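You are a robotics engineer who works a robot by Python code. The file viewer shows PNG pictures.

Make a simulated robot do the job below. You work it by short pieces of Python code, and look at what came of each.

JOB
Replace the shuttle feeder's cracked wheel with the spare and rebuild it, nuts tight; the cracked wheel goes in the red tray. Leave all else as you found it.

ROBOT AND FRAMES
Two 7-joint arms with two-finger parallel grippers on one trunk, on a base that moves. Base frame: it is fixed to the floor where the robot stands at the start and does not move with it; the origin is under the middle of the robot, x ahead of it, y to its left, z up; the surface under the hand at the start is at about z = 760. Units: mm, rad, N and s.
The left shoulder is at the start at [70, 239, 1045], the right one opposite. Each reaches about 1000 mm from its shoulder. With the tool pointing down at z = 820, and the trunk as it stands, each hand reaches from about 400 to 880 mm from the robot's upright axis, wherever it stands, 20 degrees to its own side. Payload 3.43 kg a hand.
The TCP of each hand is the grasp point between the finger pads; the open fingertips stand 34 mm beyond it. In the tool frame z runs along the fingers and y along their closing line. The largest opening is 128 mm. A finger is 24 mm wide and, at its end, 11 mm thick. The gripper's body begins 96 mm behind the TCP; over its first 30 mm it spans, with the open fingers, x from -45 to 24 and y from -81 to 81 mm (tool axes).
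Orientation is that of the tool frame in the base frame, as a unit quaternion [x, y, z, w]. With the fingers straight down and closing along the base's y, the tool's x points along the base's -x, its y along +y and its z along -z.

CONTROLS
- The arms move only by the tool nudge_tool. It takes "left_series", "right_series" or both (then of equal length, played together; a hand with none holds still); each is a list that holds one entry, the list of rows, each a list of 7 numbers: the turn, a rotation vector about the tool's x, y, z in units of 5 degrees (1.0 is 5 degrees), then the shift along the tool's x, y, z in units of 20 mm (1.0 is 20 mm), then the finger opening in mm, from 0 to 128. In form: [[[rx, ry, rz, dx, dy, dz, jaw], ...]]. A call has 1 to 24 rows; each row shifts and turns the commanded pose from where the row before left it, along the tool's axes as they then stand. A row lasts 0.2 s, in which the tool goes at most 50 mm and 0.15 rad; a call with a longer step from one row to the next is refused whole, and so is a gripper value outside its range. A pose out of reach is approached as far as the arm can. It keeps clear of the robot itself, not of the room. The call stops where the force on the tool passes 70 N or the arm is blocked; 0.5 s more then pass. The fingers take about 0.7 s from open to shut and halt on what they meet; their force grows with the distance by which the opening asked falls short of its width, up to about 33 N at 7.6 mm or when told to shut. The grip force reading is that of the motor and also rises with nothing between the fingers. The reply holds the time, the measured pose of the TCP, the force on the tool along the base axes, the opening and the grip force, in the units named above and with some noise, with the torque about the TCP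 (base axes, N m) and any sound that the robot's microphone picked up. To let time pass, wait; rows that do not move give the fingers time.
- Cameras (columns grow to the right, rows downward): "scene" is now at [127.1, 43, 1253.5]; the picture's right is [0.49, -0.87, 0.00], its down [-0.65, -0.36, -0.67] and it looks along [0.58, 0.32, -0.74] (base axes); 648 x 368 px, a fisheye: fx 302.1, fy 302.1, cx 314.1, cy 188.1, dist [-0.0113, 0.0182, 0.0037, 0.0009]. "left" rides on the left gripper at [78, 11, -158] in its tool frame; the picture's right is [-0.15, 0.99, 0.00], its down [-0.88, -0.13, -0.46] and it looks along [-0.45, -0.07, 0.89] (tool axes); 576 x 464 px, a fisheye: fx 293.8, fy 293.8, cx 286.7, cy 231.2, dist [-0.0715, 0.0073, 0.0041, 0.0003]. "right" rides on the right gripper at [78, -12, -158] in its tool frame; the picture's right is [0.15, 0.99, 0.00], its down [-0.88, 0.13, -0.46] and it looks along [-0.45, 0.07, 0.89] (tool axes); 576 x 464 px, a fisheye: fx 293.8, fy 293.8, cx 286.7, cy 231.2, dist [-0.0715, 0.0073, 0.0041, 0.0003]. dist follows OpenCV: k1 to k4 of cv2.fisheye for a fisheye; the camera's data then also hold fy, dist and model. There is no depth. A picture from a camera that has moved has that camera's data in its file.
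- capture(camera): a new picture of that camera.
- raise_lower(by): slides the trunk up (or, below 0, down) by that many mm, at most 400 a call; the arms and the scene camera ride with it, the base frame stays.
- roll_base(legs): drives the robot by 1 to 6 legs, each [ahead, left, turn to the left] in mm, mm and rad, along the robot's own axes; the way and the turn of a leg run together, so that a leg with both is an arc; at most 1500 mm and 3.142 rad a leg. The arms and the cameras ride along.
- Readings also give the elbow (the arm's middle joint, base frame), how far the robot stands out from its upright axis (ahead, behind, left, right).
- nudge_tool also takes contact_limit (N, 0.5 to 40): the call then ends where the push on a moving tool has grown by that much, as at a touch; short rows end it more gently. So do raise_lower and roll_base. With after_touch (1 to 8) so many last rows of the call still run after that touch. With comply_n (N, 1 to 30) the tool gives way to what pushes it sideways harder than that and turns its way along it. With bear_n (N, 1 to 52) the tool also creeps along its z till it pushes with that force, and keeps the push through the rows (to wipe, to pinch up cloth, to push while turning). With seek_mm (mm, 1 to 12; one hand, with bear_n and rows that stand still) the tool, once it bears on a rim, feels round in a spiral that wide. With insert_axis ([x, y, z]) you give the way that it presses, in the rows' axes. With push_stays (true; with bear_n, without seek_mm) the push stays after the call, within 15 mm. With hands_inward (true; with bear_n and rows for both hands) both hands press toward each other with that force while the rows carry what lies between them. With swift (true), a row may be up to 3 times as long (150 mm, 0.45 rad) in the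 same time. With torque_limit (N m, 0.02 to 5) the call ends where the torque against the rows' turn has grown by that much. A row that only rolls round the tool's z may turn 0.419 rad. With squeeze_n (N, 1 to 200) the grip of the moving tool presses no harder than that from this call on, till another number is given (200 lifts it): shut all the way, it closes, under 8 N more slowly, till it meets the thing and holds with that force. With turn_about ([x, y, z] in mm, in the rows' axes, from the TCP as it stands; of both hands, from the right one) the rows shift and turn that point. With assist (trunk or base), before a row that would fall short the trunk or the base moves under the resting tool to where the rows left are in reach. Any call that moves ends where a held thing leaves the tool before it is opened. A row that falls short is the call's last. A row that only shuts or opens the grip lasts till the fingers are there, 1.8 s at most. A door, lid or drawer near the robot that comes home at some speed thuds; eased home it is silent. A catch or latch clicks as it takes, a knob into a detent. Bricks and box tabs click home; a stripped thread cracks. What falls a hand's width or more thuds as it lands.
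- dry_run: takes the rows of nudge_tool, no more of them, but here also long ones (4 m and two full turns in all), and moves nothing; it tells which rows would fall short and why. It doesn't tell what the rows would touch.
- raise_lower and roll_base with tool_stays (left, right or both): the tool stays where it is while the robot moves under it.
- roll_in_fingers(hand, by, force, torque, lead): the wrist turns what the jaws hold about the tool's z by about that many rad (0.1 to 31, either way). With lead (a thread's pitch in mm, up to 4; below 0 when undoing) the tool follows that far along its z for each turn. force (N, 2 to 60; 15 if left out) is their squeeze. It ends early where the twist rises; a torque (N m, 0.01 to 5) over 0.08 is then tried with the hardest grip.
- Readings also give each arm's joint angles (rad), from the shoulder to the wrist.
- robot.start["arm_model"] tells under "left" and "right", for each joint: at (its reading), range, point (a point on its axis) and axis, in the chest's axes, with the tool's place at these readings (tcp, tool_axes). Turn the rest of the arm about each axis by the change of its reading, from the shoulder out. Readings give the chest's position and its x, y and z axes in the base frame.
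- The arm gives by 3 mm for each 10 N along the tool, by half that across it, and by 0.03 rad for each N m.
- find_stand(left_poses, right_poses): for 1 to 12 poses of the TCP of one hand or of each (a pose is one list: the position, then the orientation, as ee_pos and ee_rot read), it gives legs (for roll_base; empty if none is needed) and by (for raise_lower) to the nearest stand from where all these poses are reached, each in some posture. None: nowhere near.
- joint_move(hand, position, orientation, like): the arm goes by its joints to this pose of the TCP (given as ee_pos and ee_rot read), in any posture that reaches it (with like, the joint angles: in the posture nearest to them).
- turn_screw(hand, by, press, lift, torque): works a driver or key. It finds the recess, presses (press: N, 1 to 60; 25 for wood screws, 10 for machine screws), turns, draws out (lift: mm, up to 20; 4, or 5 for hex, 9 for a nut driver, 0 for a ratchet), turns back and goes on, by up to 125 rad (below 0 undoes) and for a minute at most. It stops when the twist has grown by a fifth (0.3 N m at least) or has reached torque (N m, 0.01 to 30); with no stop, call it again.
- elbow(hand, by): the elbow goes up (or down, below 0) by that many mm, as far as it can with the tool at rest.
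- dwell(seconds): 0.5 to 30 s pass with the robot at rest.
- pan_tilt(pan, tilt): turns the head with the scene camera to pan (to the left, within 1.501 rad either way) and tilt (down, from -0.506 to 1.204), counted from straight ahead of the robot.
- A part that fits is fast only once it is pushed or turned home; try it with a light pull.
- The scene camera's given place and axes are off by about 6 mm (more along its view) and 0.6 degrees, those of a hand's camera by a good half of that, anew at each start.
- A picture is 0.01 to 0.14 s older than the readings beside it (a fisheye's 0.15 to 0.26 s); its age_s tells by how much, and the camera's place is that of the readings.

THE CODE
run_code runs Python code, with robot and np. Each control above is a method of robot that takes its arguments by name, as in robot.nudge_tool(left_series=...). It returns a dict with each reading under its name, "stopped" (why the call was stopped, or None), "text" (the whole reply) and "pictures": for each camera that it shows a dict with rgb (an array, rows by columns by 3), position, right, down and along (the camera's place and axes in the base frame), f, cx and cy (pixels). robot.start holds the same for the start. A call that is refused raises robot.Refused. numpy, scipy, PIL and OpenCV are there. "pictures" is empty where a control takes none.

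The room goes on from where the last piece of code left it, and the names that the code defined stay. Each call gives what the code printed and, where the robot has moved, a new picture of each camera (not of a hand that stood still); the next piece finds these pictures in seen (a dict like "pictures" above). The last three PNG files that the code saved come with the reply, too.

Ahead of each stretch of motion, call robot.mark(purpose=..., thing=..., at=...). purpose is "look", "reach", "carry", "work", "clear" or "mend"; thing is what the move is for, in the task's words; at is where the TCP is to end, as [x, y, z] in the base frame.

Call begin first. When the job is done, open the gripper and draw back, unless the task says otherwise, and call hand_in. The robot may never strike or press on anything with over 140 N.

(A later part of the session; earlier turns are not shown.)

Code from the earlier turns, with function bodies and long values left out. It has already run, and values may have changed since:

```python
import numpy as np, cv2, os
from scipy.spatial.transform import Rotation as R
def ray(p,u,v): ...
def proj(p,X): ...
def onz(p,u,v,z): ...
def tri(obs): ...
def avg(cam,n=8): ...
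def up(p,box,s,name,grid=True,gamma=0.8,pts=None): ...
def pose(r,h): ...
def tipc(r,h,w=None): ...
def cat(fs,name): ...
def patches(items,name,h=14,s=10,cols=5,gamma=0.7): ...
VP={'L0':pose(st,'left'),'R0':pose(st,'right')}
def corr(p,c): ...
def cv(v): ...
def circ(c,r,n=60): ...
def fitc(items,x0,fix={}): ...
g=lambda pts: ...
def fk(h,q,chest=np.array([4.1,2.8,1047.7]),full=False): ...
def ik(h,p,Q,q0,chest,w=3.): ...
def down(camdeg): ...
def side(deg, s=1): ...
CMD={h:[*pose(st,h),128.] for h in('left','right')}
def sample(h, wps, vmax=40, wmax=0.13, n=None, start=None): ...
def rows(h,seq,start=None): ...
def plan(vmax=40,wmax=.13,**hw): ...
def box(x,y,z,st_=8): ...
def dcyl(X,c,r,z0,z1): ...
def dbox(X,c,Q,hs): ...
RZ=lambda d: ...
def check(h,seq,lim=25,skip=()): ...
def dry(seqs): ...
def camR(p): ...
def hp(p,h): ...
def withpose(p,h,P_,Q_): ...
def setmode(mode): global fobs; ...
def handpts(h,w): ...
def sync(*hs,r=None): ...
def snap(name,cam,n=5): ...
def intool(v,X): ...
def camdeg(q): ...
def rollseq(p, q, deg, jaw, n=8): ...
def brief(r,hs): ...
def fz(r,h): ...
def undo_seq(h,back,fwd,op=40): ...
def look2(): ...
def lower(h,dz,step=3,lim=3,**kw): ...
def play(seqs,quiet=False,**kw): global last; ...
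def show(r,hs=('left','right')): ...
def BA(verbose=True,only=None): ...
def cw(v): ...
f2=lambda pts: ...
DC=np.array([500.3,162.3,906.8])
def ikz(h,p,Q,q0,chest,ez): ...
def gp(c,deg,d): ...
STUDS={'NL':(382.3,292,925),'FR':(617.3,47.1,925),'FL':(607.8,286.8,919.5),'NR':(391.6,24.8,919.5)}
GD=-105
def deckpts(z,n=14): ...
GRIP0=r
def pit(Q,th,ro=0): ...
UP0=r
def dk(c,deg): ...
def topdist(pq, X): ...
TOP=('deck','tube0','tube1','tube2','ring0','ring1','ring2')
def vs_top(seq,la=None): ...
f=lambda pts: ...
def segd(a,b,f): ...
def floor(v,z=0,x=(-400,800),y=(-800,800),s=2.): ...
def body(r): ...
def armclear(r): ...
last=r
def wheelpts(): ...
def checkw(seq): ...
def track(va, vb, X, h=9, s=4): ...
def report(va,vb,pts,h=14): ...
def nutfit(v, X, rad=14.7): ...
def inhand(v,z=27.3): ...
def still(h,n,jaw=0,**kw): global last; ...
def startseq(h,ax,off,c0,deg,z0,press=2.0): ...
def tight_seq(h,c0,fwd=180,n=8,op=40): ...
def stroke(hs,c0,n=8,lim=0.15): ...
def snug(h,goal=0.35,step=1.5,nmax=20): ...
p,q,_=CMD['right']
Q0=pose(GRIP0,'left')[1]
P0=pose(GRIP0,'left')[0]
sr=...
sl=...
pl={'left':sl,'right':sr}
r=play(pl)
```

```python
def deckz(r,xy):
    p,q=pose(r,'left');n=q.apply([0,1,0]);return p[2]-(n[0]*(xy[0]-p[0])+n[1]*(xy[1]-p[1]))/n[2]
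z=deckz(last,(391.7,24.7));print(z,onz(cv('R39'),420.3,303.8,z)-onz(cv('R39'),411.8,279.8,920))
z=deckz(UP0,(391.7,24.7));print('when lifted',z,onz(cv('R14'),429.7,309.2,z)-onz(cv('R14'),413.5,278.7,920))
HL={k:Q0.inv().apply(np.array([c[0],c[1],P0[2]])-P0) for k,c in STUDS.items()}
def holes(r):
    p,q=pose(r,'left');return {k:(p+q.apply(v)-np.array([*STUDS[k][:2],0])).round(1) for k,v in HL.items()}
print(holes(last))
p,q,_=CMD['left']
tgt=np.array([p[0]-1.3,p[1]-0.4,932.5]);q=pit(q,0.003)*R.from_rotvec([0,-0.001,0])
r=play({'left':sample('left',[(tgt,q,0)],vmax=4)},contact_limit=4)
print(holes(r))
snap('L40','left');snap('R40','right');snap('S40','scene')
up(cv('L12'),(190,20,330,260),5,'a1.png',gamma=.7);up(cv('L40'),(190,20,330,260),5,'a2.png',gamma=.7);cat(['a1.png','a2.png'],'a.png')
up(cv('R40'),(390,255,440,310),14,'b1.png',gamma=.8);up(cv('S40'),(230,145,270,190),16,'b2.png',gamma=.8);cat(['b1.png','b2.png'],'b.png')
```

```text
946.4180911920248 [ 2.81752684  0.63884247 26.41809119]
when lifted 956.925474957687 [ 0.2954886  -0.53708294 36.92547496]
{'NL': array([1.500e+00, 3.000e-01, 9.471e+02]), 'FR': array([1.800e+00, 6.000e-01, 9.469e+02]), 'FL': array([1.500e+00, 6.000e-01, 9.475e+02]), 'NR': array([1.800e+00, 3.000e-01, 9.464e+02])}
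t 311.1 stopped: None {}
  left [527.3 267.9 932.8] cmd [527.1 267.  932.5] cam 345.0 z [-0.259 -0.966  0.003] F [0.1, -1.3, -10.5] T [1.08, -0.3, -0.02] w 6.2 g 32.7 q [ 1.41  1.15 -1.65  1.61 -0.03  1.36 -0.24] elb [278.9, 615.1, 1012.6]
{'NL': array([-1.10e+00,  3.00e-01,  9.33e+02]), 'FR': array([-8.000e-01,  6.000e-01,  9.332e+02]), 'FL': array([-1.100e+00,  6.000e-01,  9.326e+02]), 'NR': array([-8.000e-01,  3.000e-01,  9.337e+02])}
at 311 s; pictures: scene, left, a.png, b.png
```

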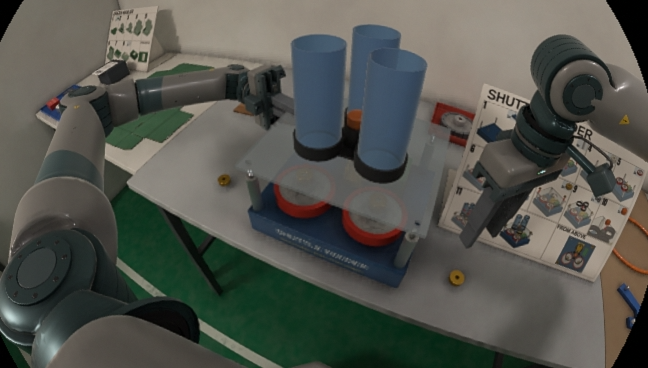

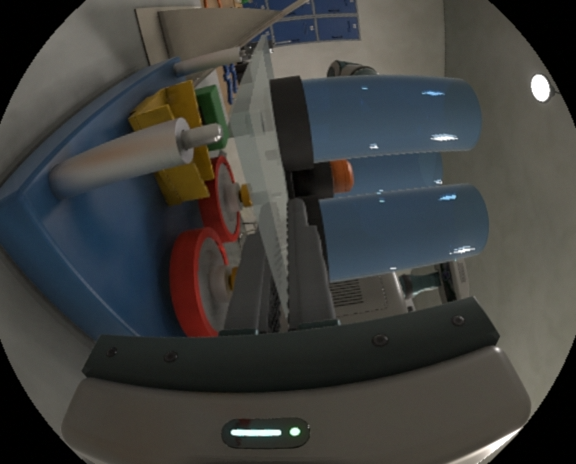

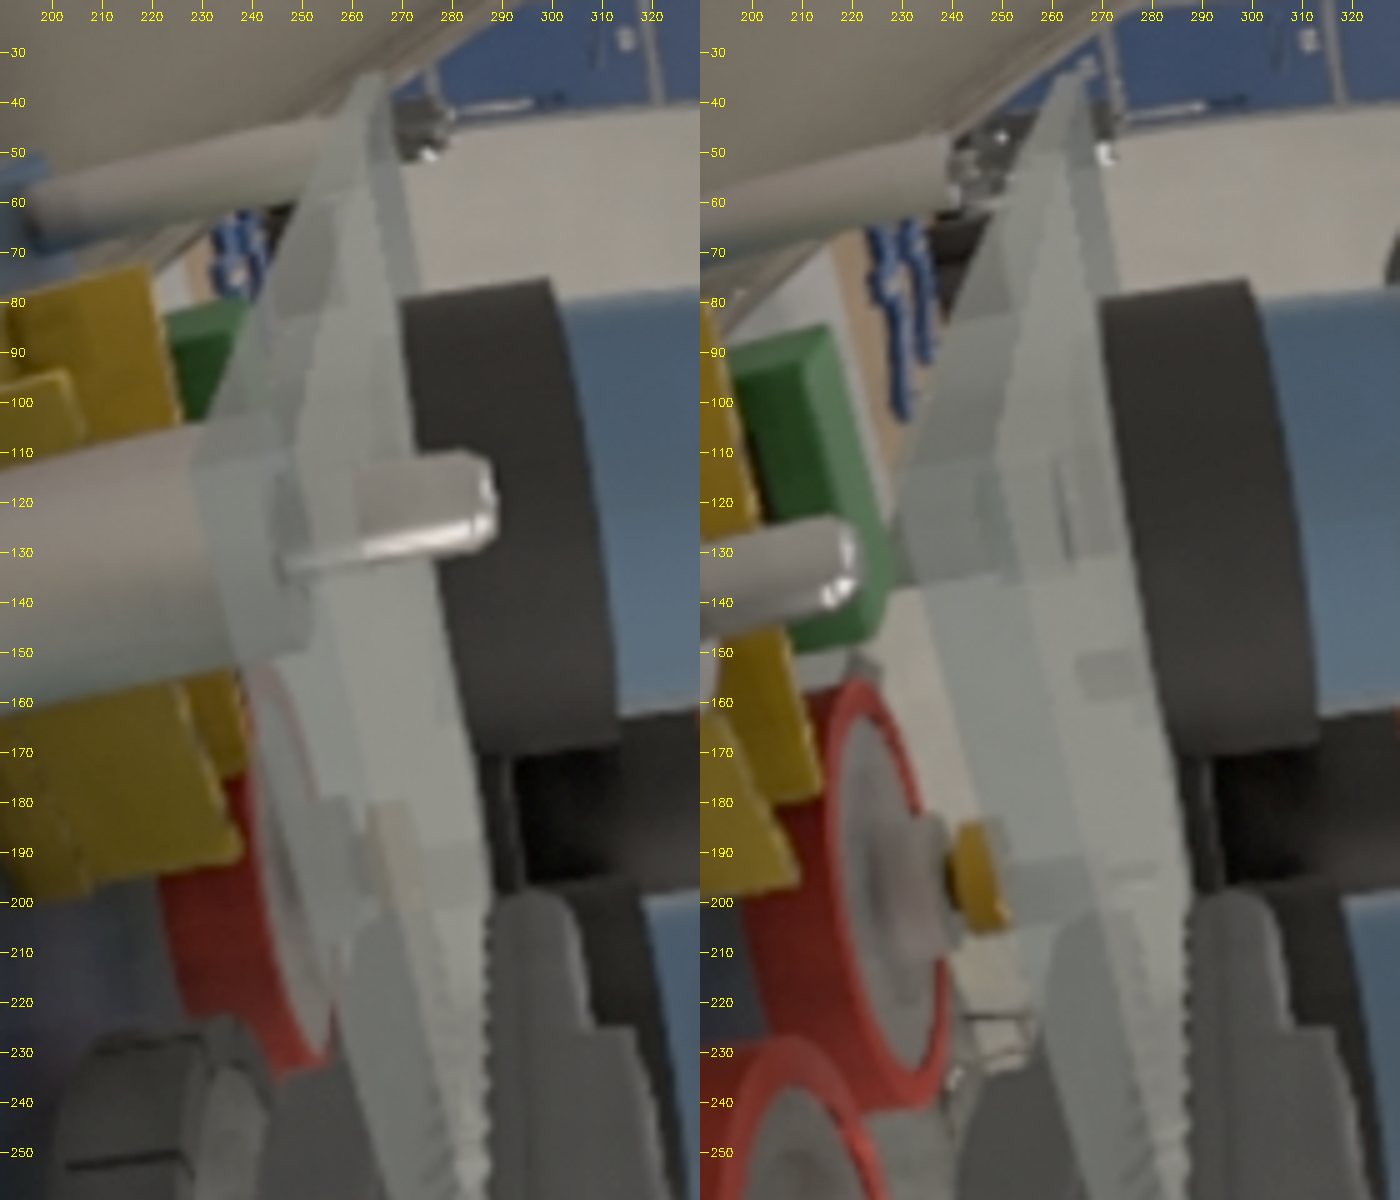

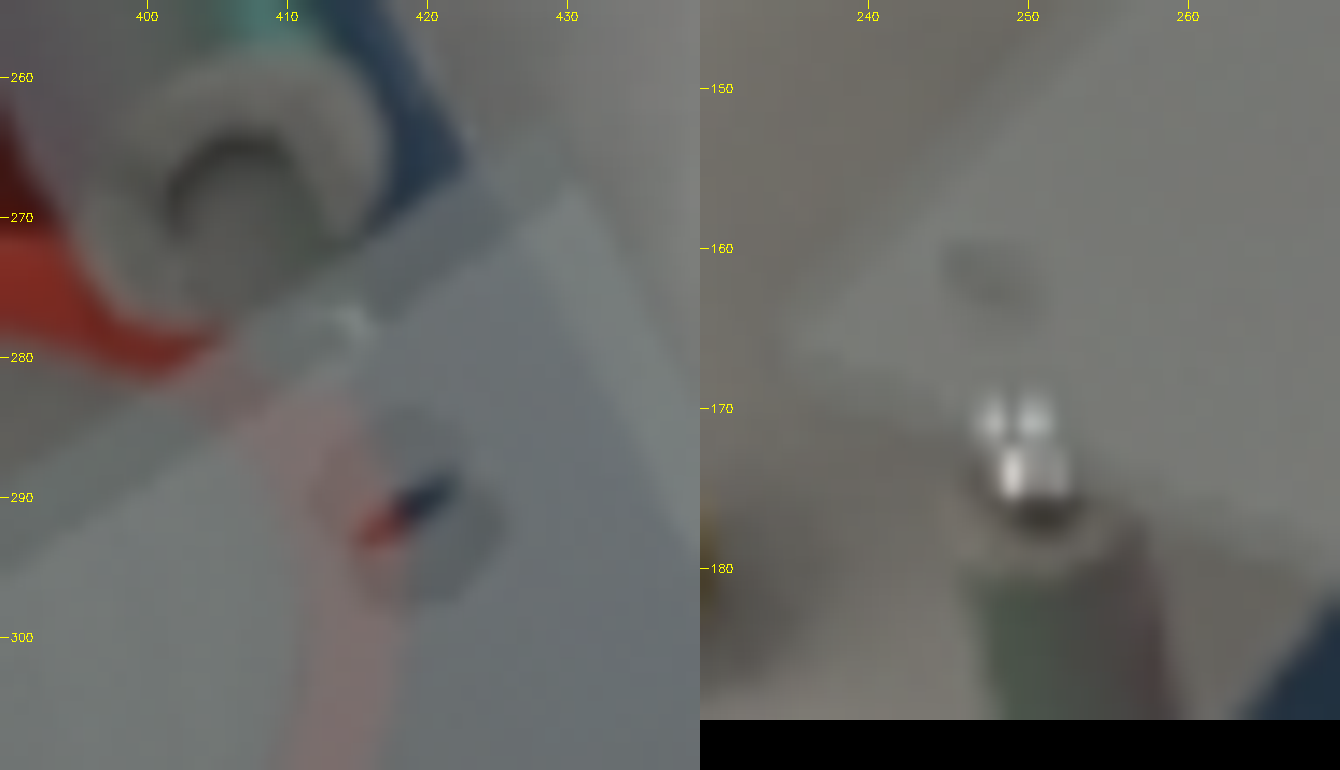

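```python
print('NR hole-stud',(onz(cv('R40'),418.5,291,933.7)-onz(cv('R40'),411.8,279.8,920)).round(1))
print('NL hole-stud',(onz(cv('S40'),247.6,162.2,933.0)-onz(cv('S40'),249.3,167.3,925)).round(1))
def bear(v,u,w):
    d_=VP[v][1].inv().apply(ray(cv(v),u,w));return np.arctan2(d_[0],d_[2])
for n,a,b,D in(('FL stud',(287.3,119.2),(219.5,131.8),112),('FL hole vs stud',(259.3,122),(219.5,131.8),112),('FR spacer top edge',(252,43.3),(238,47.5),355),('FR spacer low edge',(250,59),(238,62),355),('nut2',(268,190.7),(246,194.7),360),('batt corner',(238.5,79.5),(214.5,84.5),310)):
    print(n,round((bear('L40',*b)-bear('L12',*a))*D,2),'mm toward tool +x')
```

```text
NR hole-stud [-0.4  1.  13.7]
NL hole-stud [2.1 3.4 8. ]
FL stud -0.17 mm toward tool +x
FL hole vs stud -0.81 mm toward tool +x
FR spacer top edge -1.83 mm toward tool +x
FR spacer low edge -0.76 mm toward tool +x
nut2 -0.7 mm toward tool +x
batt corner 0.47 mm toward tool +x
at 311 s; pictures: none, as the robot has not moved
```

```python
p,q,_=CMD['left'];p=p+[0.4,-0.5,0]
r=play({'left':[(np.array([p[0],p[1],z]),q,0) for z in np.arange(930.5,906,-2)]},contact_limit=3.5)
print(holes(r))
snap('L41','left');snap('R41','right');snap('S41','scene')
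up(cv('L12'),(190,20,330,260),4,'a1.png',gamma=.7);up(cv('L41'),(190,20,330,260),4,'a2.png',gamma=.7);up(cv('R41'),(385,235,445,315),10,'a3.png',gamma=.8);cat(['a1.png','a2.png','a3.png'],'a.png')
```

```text
t 314.1 stopped: None {}
  left [527.3 267.5 907.6] cmd [527.5 266.5 906.5] cam 345.0 z [-0.259 -0.966  0.003] F [0.6, -0.6, -10.1] T [1.09, -0.31, 0.01] w 6.2 g 32.9 q [ 1.36  1.13 -1.66  1.58 -0.04  1.37 -0.28] elb [281.3, 611.5, 997.4]
{'NL': array([-1.100e+00, -1.000e-01,  9.078e+02]), 'FR': array([-8.00e-01,  2.00e-01,  9.08e+02]), 'FL': array([-1.100e+00,  2.000e-01,  9.074e+02]), 'NR': array([-8.000e-01, -1.000e-01,  9.085e+02])}
at 314 s; pictures: scene, left, a.png
```

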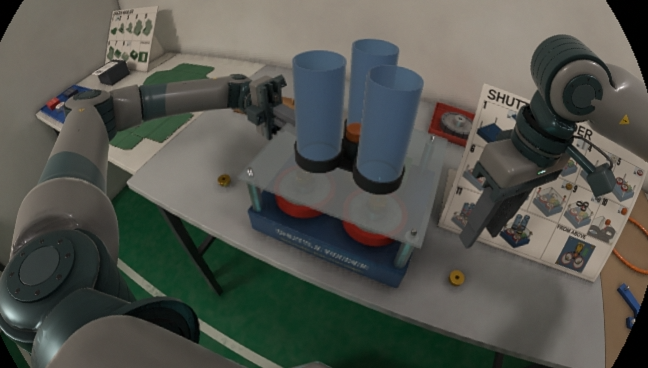

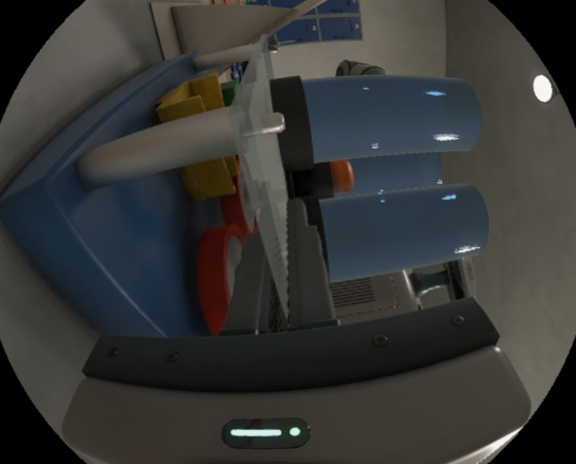

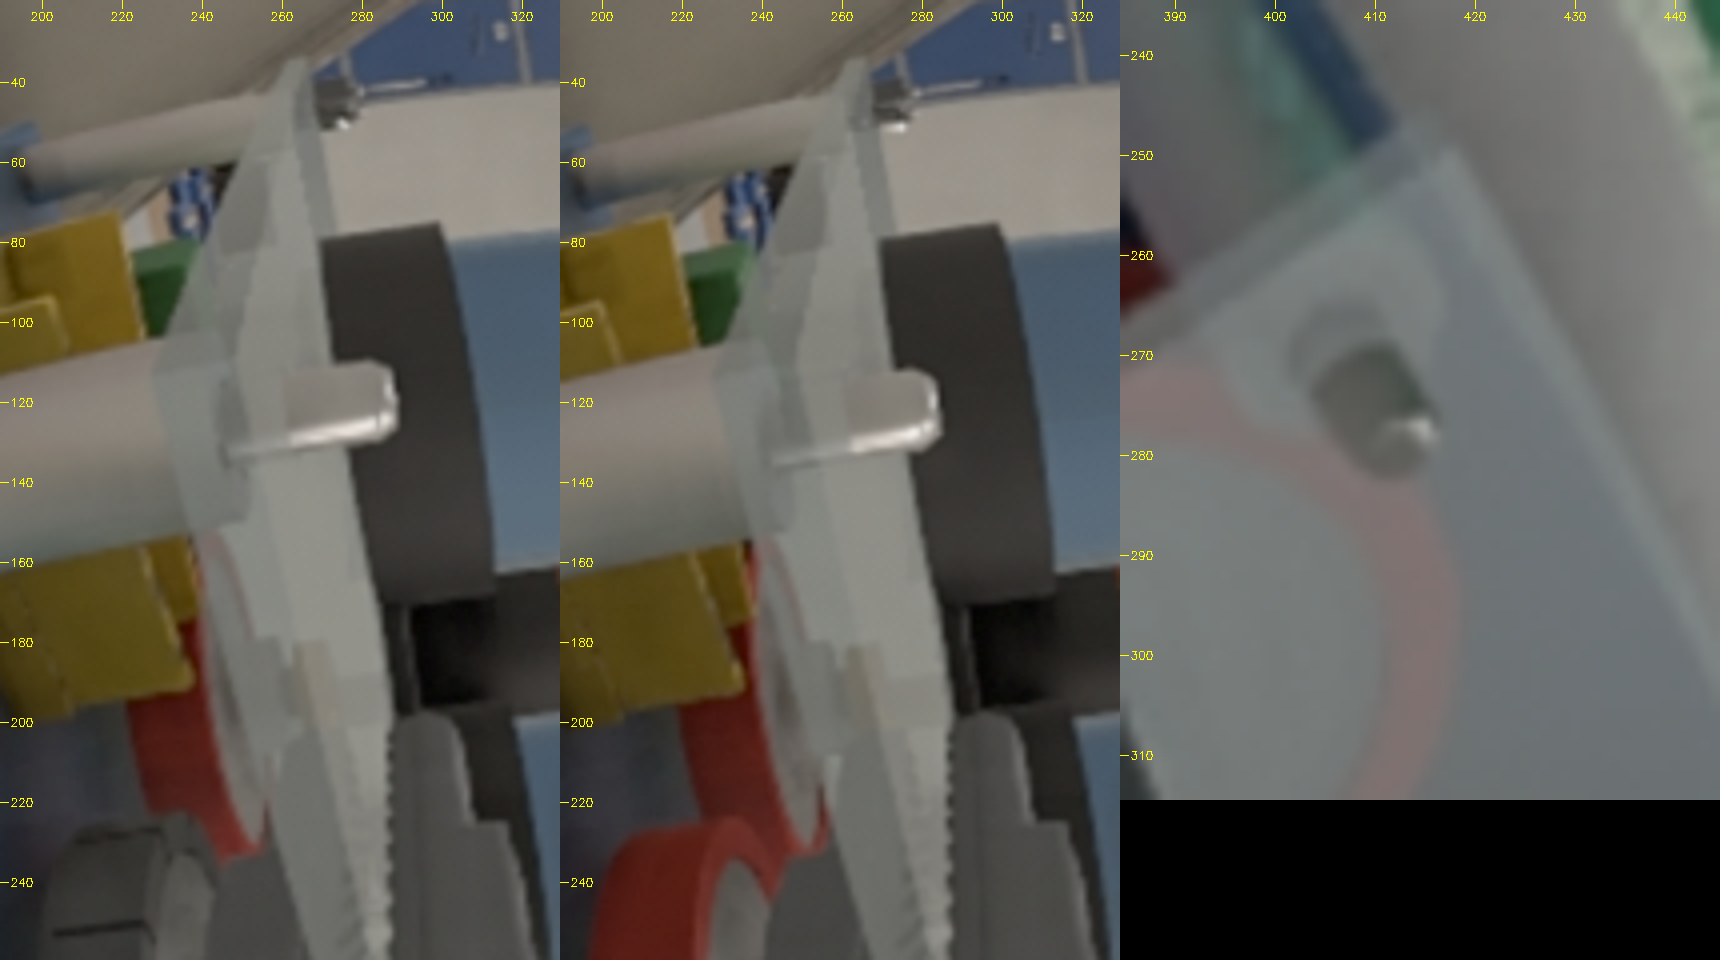

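```python
p,q,_=CMD['left'];q=pit(q,-0.006)
r=play({'left':[(p-[0,0,1.3],q,0),(p-[0,0,2.6],q,0),(p-[0,0,2.6],q,0),(p-[0,0,2.6],q,0)]})
robot.mark(purpose='clear',thing='the deck',at=gp(DC,GD,240).round(1).tolist())
p=p-[0,0,1.5]
r=play({'left':[(p,q,24)]*3})
print(holes(r))
snap('L42','left');snap('R42','right')
up(cv('L11'),(190,20,330,330),4,'a1.png',gamma=.7);up(cv('L42'),(190,20,330,330),4,'a2.png',gamma=.7);cat(['a1.png','a2.png'],'a.png')
```

```text
t 315.0 stopped: None {}
  left [527.4 267.6 906.5] cmd [527.5 266.5 903.9] cam 344.9 z [-0.261 -0.965  0.001] F [-0.07, 1.42, -0.93] T [1.45, -0.37, -0.07] w 6.2 g 32.8 q [ 1.36  1.13 -1.65  1.58 -0.04  1.37 -0.28] elb [281.3, 611.5, 997.4]
t 316.5 stopped: None {}
  left [527.6 266.6 906.3] cmd [527.5 266.5 905. ] cam 344.9 z [-0.261 -0.965  0.001] F [-0.04, -0.07, 0.23] T [0.01, -0.02, 0.0] w 24.1 g 0.1 q [ 1.36  1.13 -1.65  1.58 -0.04  1.37 -0.28] elb [281.8, 610.4, 996.4]
{'NL': array([-8.000e-01, -8.000e-01,  9.063e+02]), 'FR': array([-8.000e-01, -8.000e-01,  9.066e+02]), 'FL': array([-8.000e-01, -8.000e-01,  9.063e+02]), 'NR': array([-8.000e-01, -8.000e-01,  9.067e+02])}
at 317 s; pictures: scene, left, a.png
```

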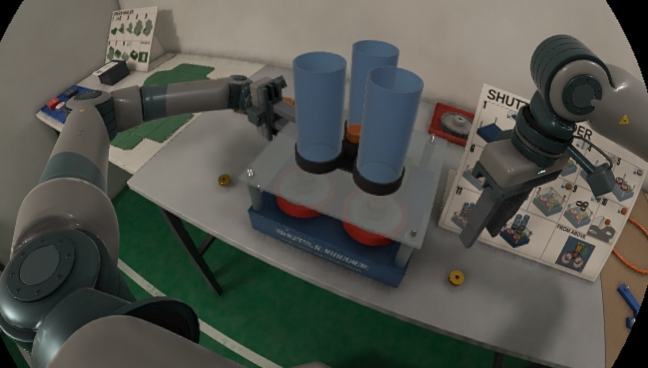

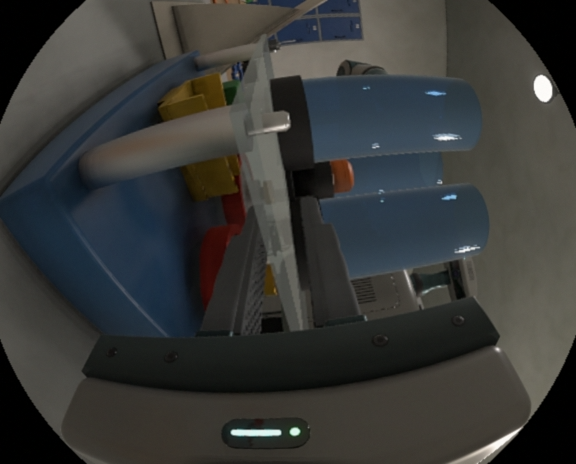

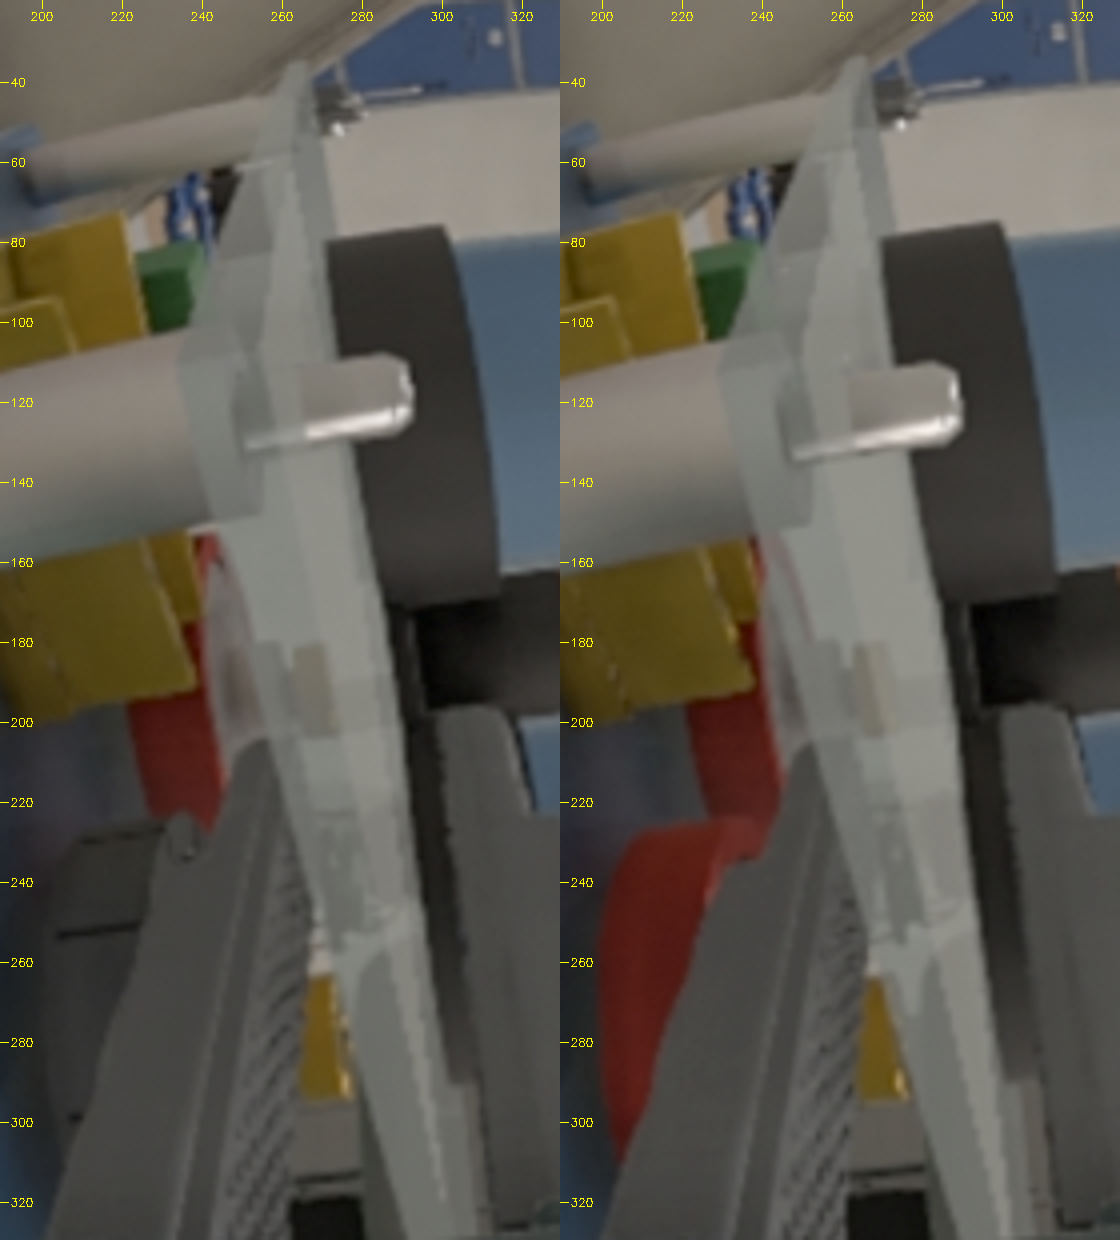

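```python
sync('right')
p,q,_=CMD['left'];zax=q.apply([0,0,1])
wl=[(p-zax*102+[0,0,1],q,26),(np.array([572,432,928.]),side(-86,1),42)]
wr=[((441,-88,870),down(204),44),((440,-90.2,822),down(200),44)]
pl=plan(vmax=25,left=wl,right=wr)
check('left',pl['left'],12);check('right',pl['right'],20)
r=play(pl)
robot.mark(purpose='reach',thing='the two deck nuts',at=[440,440,802])
pe=np.array([441,441,860.]);Qe=down(180)
r=robot.joint_move(hand='left',position=pe.tolist(),orientation=Qe.as_quat().tolist(),like=[1.9,1.38,-1.78,2.14,1.69,-1.64,0.75]);last=r
CMD['left']=[pe,Qe,42];show(r)
snap('L43','left');snap('R43','right')
XL,rl=nutfit('L43',np.array([440.4,440.2,774.3]));XR,rr=nutfit('R43',np.array([440,-90.2,775]));print(XL,rl,intool('L43',XL),XR,rr,intool('R43',XR))
up(cv('L43'),(235,145,335,245),8,'a1.png',pts=np.vstack([circ(XL,14.5,30),XL]));up(cv('R43'),(235,145,335,245),8,'a2.png',pts=np.vstack([circ(XR,14.5,30),XR]));cat(['a1.png','a2.png'],'a.png')
```

```text
left 9 rows; near: {('fing', 'deck'): (8.0, 0)}
right 9 rows; near: {}
t 319.9 stopped: None {}
  left [572.4 431.7 928.8] cmd [572. 432. 928.] cam 3.9 z [ 0.068 -0.998  0.001] F [-0.5, 0.2, -0.3] T [-0.01, -0.04, -0.03] w 42.3 g 0.1 q [ 1.32  1.28 -1.56  1.29  0.02  1.48 -0.25] elb [226.2, 639.7, 1010.0]
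  right [441.5 -90.  820.6] cmd [440.  -90.2 822. ] cam 200.3 z [ 0.004  0.003 -1.   ] F [0.1, 0.0, -0.3] T [-0.02, 0.0, -0.04] w 44.0 g 0.1 q [ 1.58  0.53 -1.56  2.27 -1.56  1.58 -1.76] elb [455.3, -431.9, 1050.0]
t 325.3 stopped: None {}
  left [441.3 441.8 860.7] cmd [441. 441. 860.] cam 180.0 z [ 0.    -0.002 -1.   ] F [-0.2, -0.5, 0.2] T [0.02, -0.01, -0.04] w 42.3 g 0.1 q [ 1.84  1.4  -1.71  2.19  1.67 -1.64  0.79] elb [177.3, 653.5, 1065.6]
  right [441.8 -90.  821. ] cmd [440.  -90.2 822. ] cam 200.3 z [ 0.004  0.003 -1.   ] F [-0.2, 0.0, 0.1] T [-0.04, 0.02, -0.01] w 44.0 g 0.1 q [ 1.6   0.53 -1.56  2.26 -1.55  1.57 -1.77] elb [458.8, -430.0, 1054.5]
[437.38149758 440.8688631  774.3       ] 13.61 [ 3.92 -0.76 86.4 ] [441.72414332 -89.82633575 775.        ] 14.61 [ 0.21  0.13 46.  ]
at 325 s; pictures: scene, right, left, a.png
```

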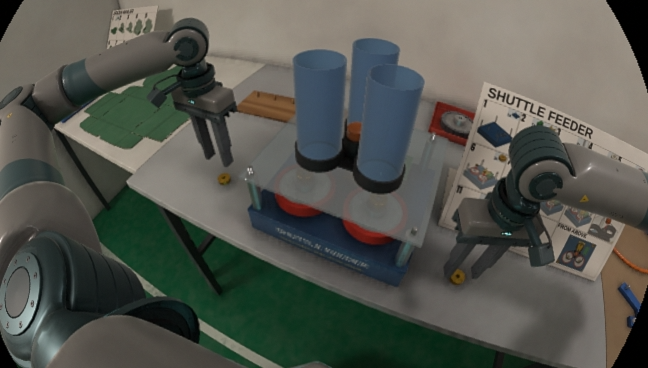

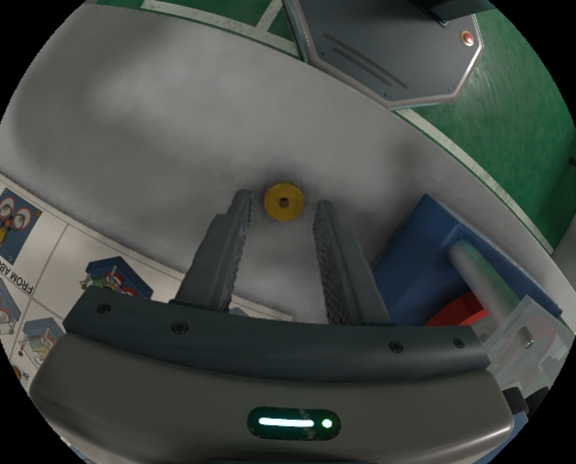

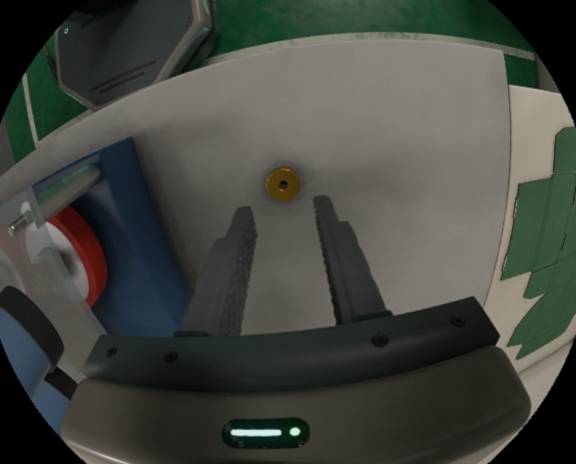

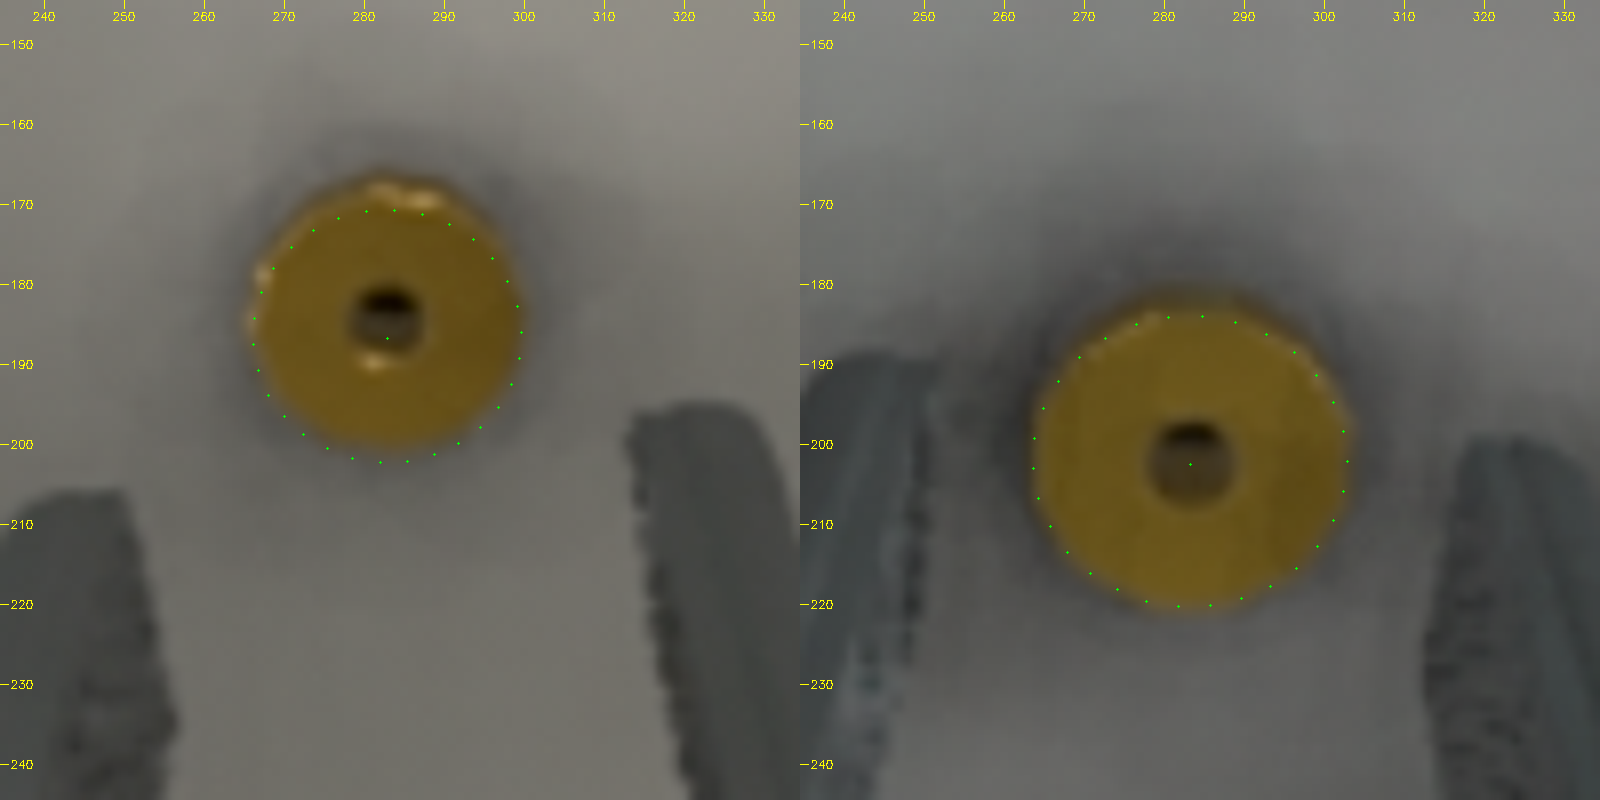

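```python
XL=onz(cv('L43'),282.8,184.8,774.3);print(XL)
pl=plan(vmax=14,left=[((XL[0]-0.3,XL[1]-0.5,812),down(180),42)],right=[((440,-90.2,812),down(200),42)])
r=play(pl)
snap('L44','left');snap('R44','right')
XL,rl=nutfit('L44',np.array([XL[0],XL[1],774.3]));XR,rr=nutfit('R44',XR);print(XL,rl,intool('L44',XL),XR,rr,intool('R44',XR))
up(cv('L44'),(235,160,335,260),8,'a1.png',pts=np.vstack([circ(XL,14.5,30),XL]));up(cv('R44'),(235,160,335,260),8,'a2.png',pts=np.vstack([circ(XR,14.5,30),XR]));cat(['a1.png','a2.png'],'a.png')
```

```text
[435.56887531 441.06510459 774.3       ]
t 327.1 stopped: None {}
  left [435.4 440.8 813.7] cmd [435.3 440.6 812. ] cam 180.0 z [-0.002 -0.002 -1.   ] F [-0.5, 0.3, -0.6] T [-0.03, 0.0, -0.02] w 42.3 g 0.0 q [ 1.74  1.42 -1.75  2.21  1.58 -1.55  0.8 ] elb [175.4, 657.1, 1052.8]
  right [441.6 -89.9 811.5] cmd [440.  -90.2 812. ] cam 200.3 z [ 0.002  0.    -1.   ] F [-0.9, -0.1, 1.1] T [-0.02, -0.02, -0.01] w 42.3 g 0.1 q [ 1.58  0.53 -1.57  2.26 -1.57  1.57 -1.77] elb [453.3, -428.7, 1042.9]
[439.51371487 440.47562635 774.3       ] 14.84 [-4.19 -0.25 39.39] [441.47572467 -89.84188318 775.        ] 15.04 [ 0.17  0.11 36.5 ]
at 327 s; pictures: scene, right, left, a.png
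```

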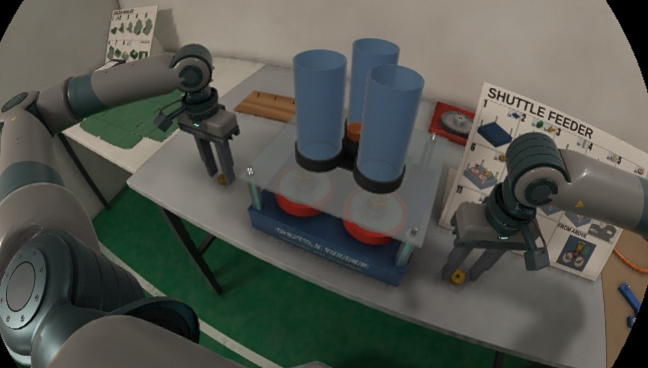

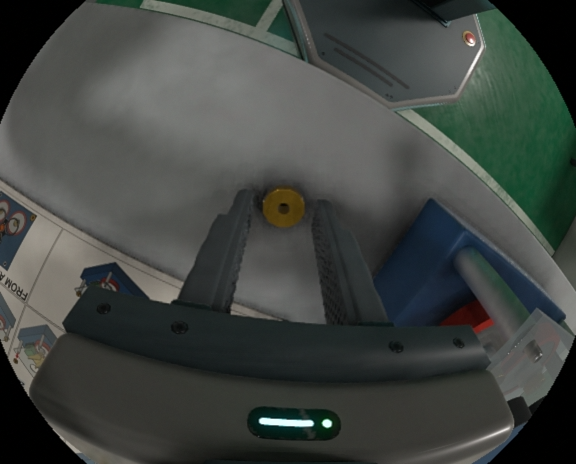

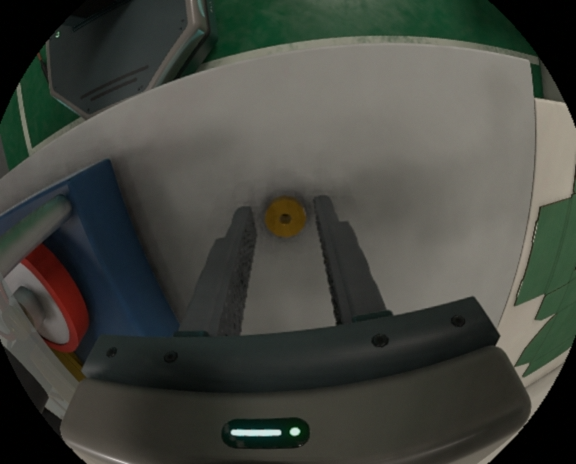

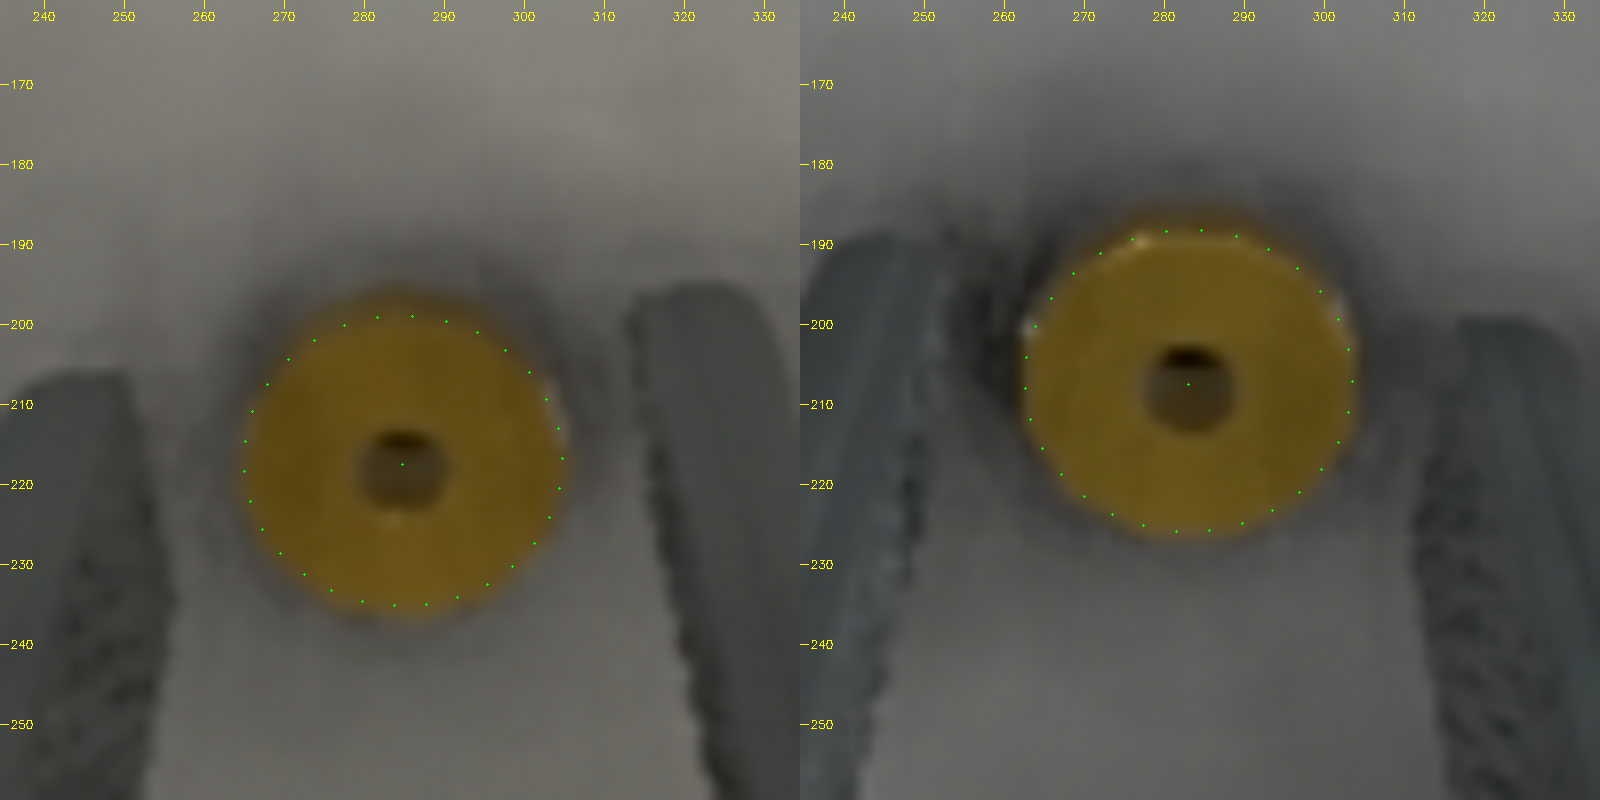

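```python
pl=plan(vmax=5,left=[(CMD['left'][0]+[4.4,-0.2,-11.6],down(180),42)],right=[(CMD['right'][0]+[0,0,-9.2],down(200),42)])
r=play(pl,contact_limit=5)
snap('L45','left',3);snap('R45','right',3);print(inhand('L45'),inhand('R45'))
corrL=inhand('L45')[0];corrR=inhand('R45')[0]
s={}
for h,c,ref in(('left',corrL,0.0),('right',corrR,-0.3)):
    p,q,_=CMD[h];d_=c[0]-ref
    if abs(d_)>0.8: p=p+q.apply([d_*0.8,0,0])
    s[h]=[(p,q,36),(p,q,0),(p,q,0)]
r=play(s)
snap('L46','left',3);snap('R46','right',3);print(inhand('L46'),inhand('R46'))
up(cv('L46'),(235,165,335,265),8,'a1.png');up(cv('R46'),(235,165,335,265),8,'a2.png');cat(['a1.png','a2.png'],'a.png')
```

```text
t 328.6 stopped: None {}
  left [439.5 440.1 800.4] cmd [439.7 440.4 800.4] cam 180.0 z [-0.002 -0.002 -1.   ] F [0.2, 0.2, 0.0] T [-0.02, 0.04, 0.0] w 42.3 g 0.0 q [ 1.72  1.41 -1.76  2.2   1.56 -1.52  0.8 ] elb [177.8, 655.8, 1052.3]
  right [439.9 -89.6 801. ] cmd [440.  -90.2 802.8] cam 200.3 z [ 0.002  0.    -1.   ] F [0.5, 0.5, -0.2] T [0.02, 0.01, -0.03] w 42.3 g 0.0 q [ 1.56  0.53 -1.58  2.26 -1.59  1.56 -1.77] elb [455.6, -428.7, 1036.9]
(array([-0.34, -0.43, 27.3 ]), np.float64(14.97)) (array([ 0.19,  0.2 , 27.3 ]), np.float64(15.18))
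t 329.8 stopped: None {}
  left [440.  439.6 800.4] cmd [439.7 440.4 800.4] cam 180.0 z [-0.002 -0.002 -1.   ] F [0.12, -0.38, 0.59] T [-0.03, 0.01, 0.0] w 28.8 g 32.9 q [ 1.72  1.4  -1.76  2.2   1.56 -1.52  0.8 ] elb [181.4, 655.2, 1051.6]
  right [439.8 -89.2 800.5] cmd [440.  -90.2 802.8] cam 200.3 z [-0.003  0.004 -1.   ] F [-0.11, 0.18, 0.41] T [0.02, -0.01, 0.01] w 26.8 g 33.0 q [ 1.56  0.53 -1.58  2.26 -1.59  1.56 -1.77] elb [456.6, -429.5, 1038.9]
(array([ 0.11, -0.33, 27.3 ]), np.float64(14.81)) (array([-1.14,  0.13, 27.3 ]), np.float64(14.22))
at 330 s; pictures: scene, right, left, a.png
```

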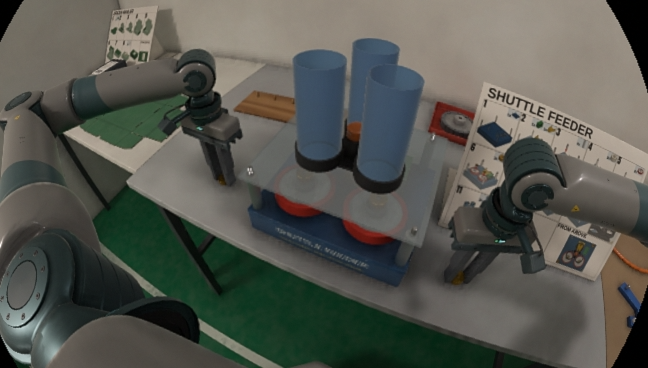

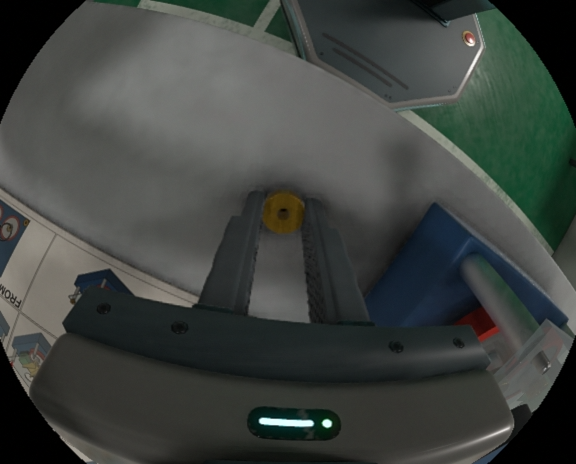

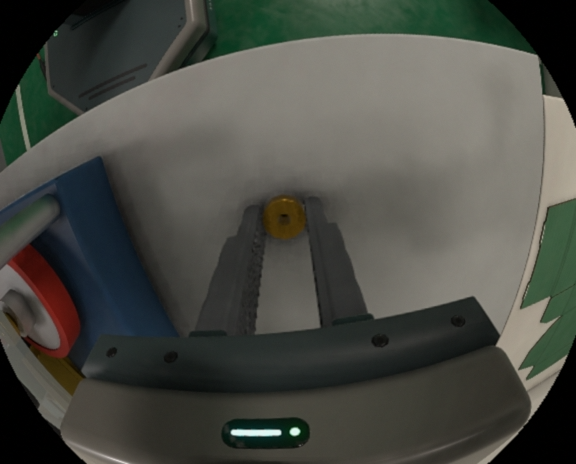

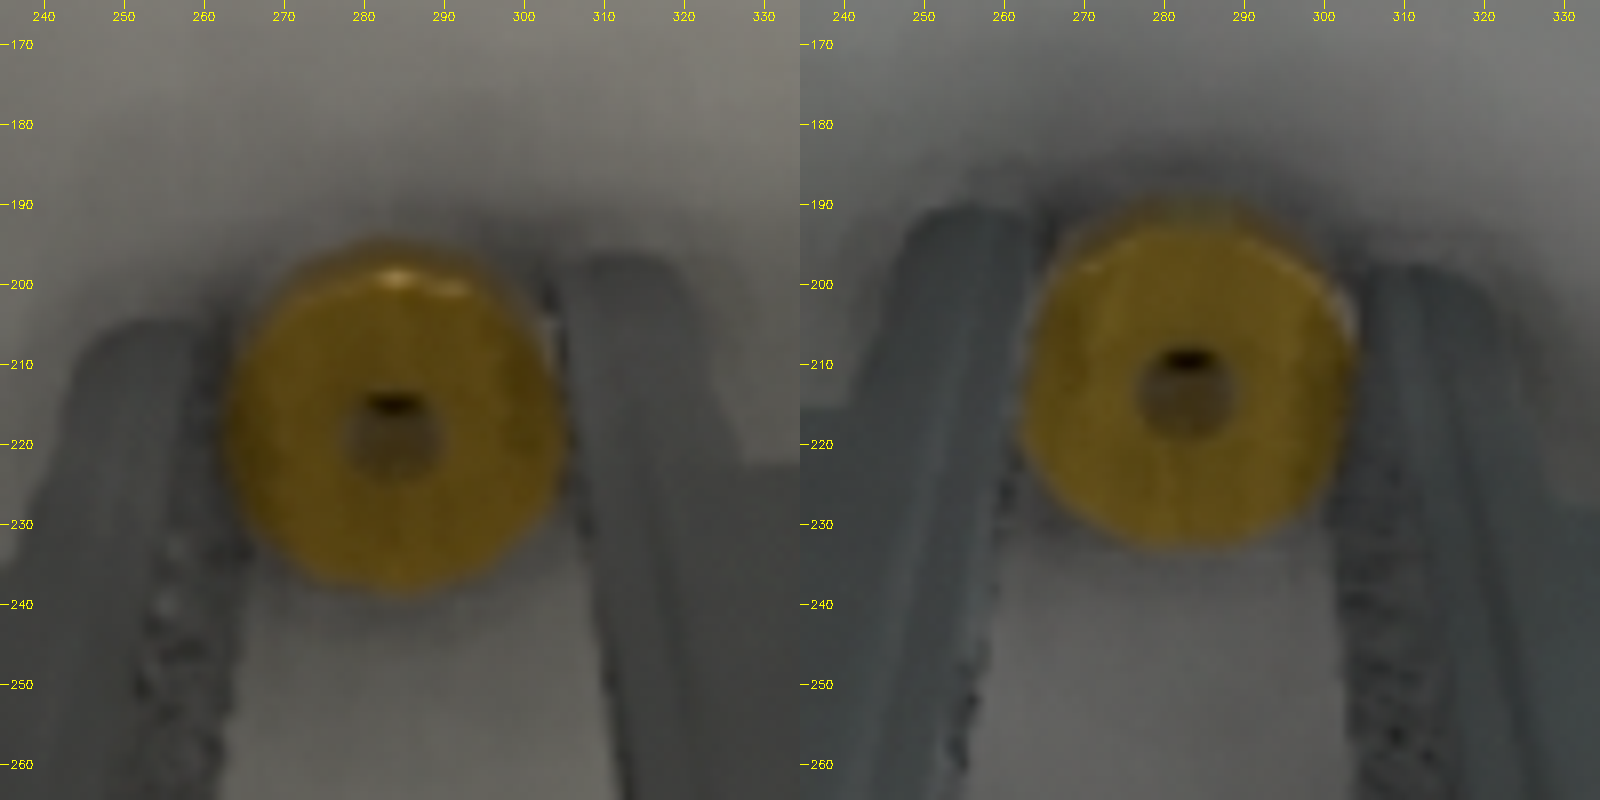

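```python
sync('left','right')
robot.mark(purpose='carry',thing='the two deck nuts',at=[382,292.5,957])
pl=plan(left=[((439,438,830),down(182),0),((432,425,905),down(195),0),((402,368,982),down(222),0),((383,300,988),down(243),0),((382,292.5,973),down(245),0)],
        right=[((441,-90,832),down(201),0),((455,-84,910),down(207),0),((540,-38,988),down(222),0),((610,40,990),down(234),0),((617.6,47,973),down(235),0)])
for h in pl: check(h,pl[h],20,skip=('wheel',))
dry(pl)
r=play(pl)
snap('L47','left');snap('R47','right');snap('S47','scene')
print('left');report('L5','L47',{'corner':(367.5,305,907),'base':(368,304,823),'ring':(445,240,920),'w1':(442,227,887)},12)
print('right');report('R5','R47',{'corner':(634,19,907),'base':(630,20,823),'ring':(590,140,920),'sheet':(560,-40,790)},12)
up(cv('L47'),(225,140,345,260),7,'a1.png',pts=np.vstack([circ([382.3,292.1,909],4,12),circ([382.3,292.1,904.5],11,24),[365.4,307.2,909]]));up(cv('R47'),(225,140,345,260),7,'a2.png',pts=np.vstack([circ([617.4,47.1,909],4,12),circ([617.4,47.1,904.5],11,24),[635.8,17.1,909]]));cat(['a1.png','a2.png'],'a.png')
```

```text
left 12 rows; near: {('body', 'tube0'): (13.2, 11), ('fing', 'studNL'): (14.0, 11)}
right 12 rows; near: {('fing', 'studFR'): (14.0, 11)}
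every row is in reach
t 332.9 stopped: None {}
  left [382.1 293.7 973.9] cmd [382.  292.5 973. ] cam 244.9 z [-0.001  0.002 -1.   ] F [0.0, -0.6, 0.4] T [0.0, -0.05, 0.03] w 28.8 g 33.2 q [ 2.09  1.1  -1.6   2.4   2.05 -1.69  2.46] elb [267.5, 607.0, 1154.6]
  right [618.6  47.8 976.4] cmd [617.6  47.  973. ] cam 234.8 z [ 0.004  0.002 -1.   ] F [0.2, 1.0, -1.4] T [0.01, -0.03, 0.03] w 26.8 g 33.3 q [ 1.81  0.12 -1.48  1.38 -1.36  1.73 -2.82] elb [487.5, -261.5, 1151.7]
left
   corner [1. 4.] 0.68
   base [-0.5  -0.75] 0.98
   ring [-1. -2.] 0.99
   w1 [-1.   -1.25] 1.0
right
   corner [0.75 1.5 ] 0.84
   base [0.5 0. ] 0.85
   ring [1.25 2.75] 0.9
   sheet [0.25 2.5 ] 0.99
at 333 s; pictures: scene, right, left, a.png
```

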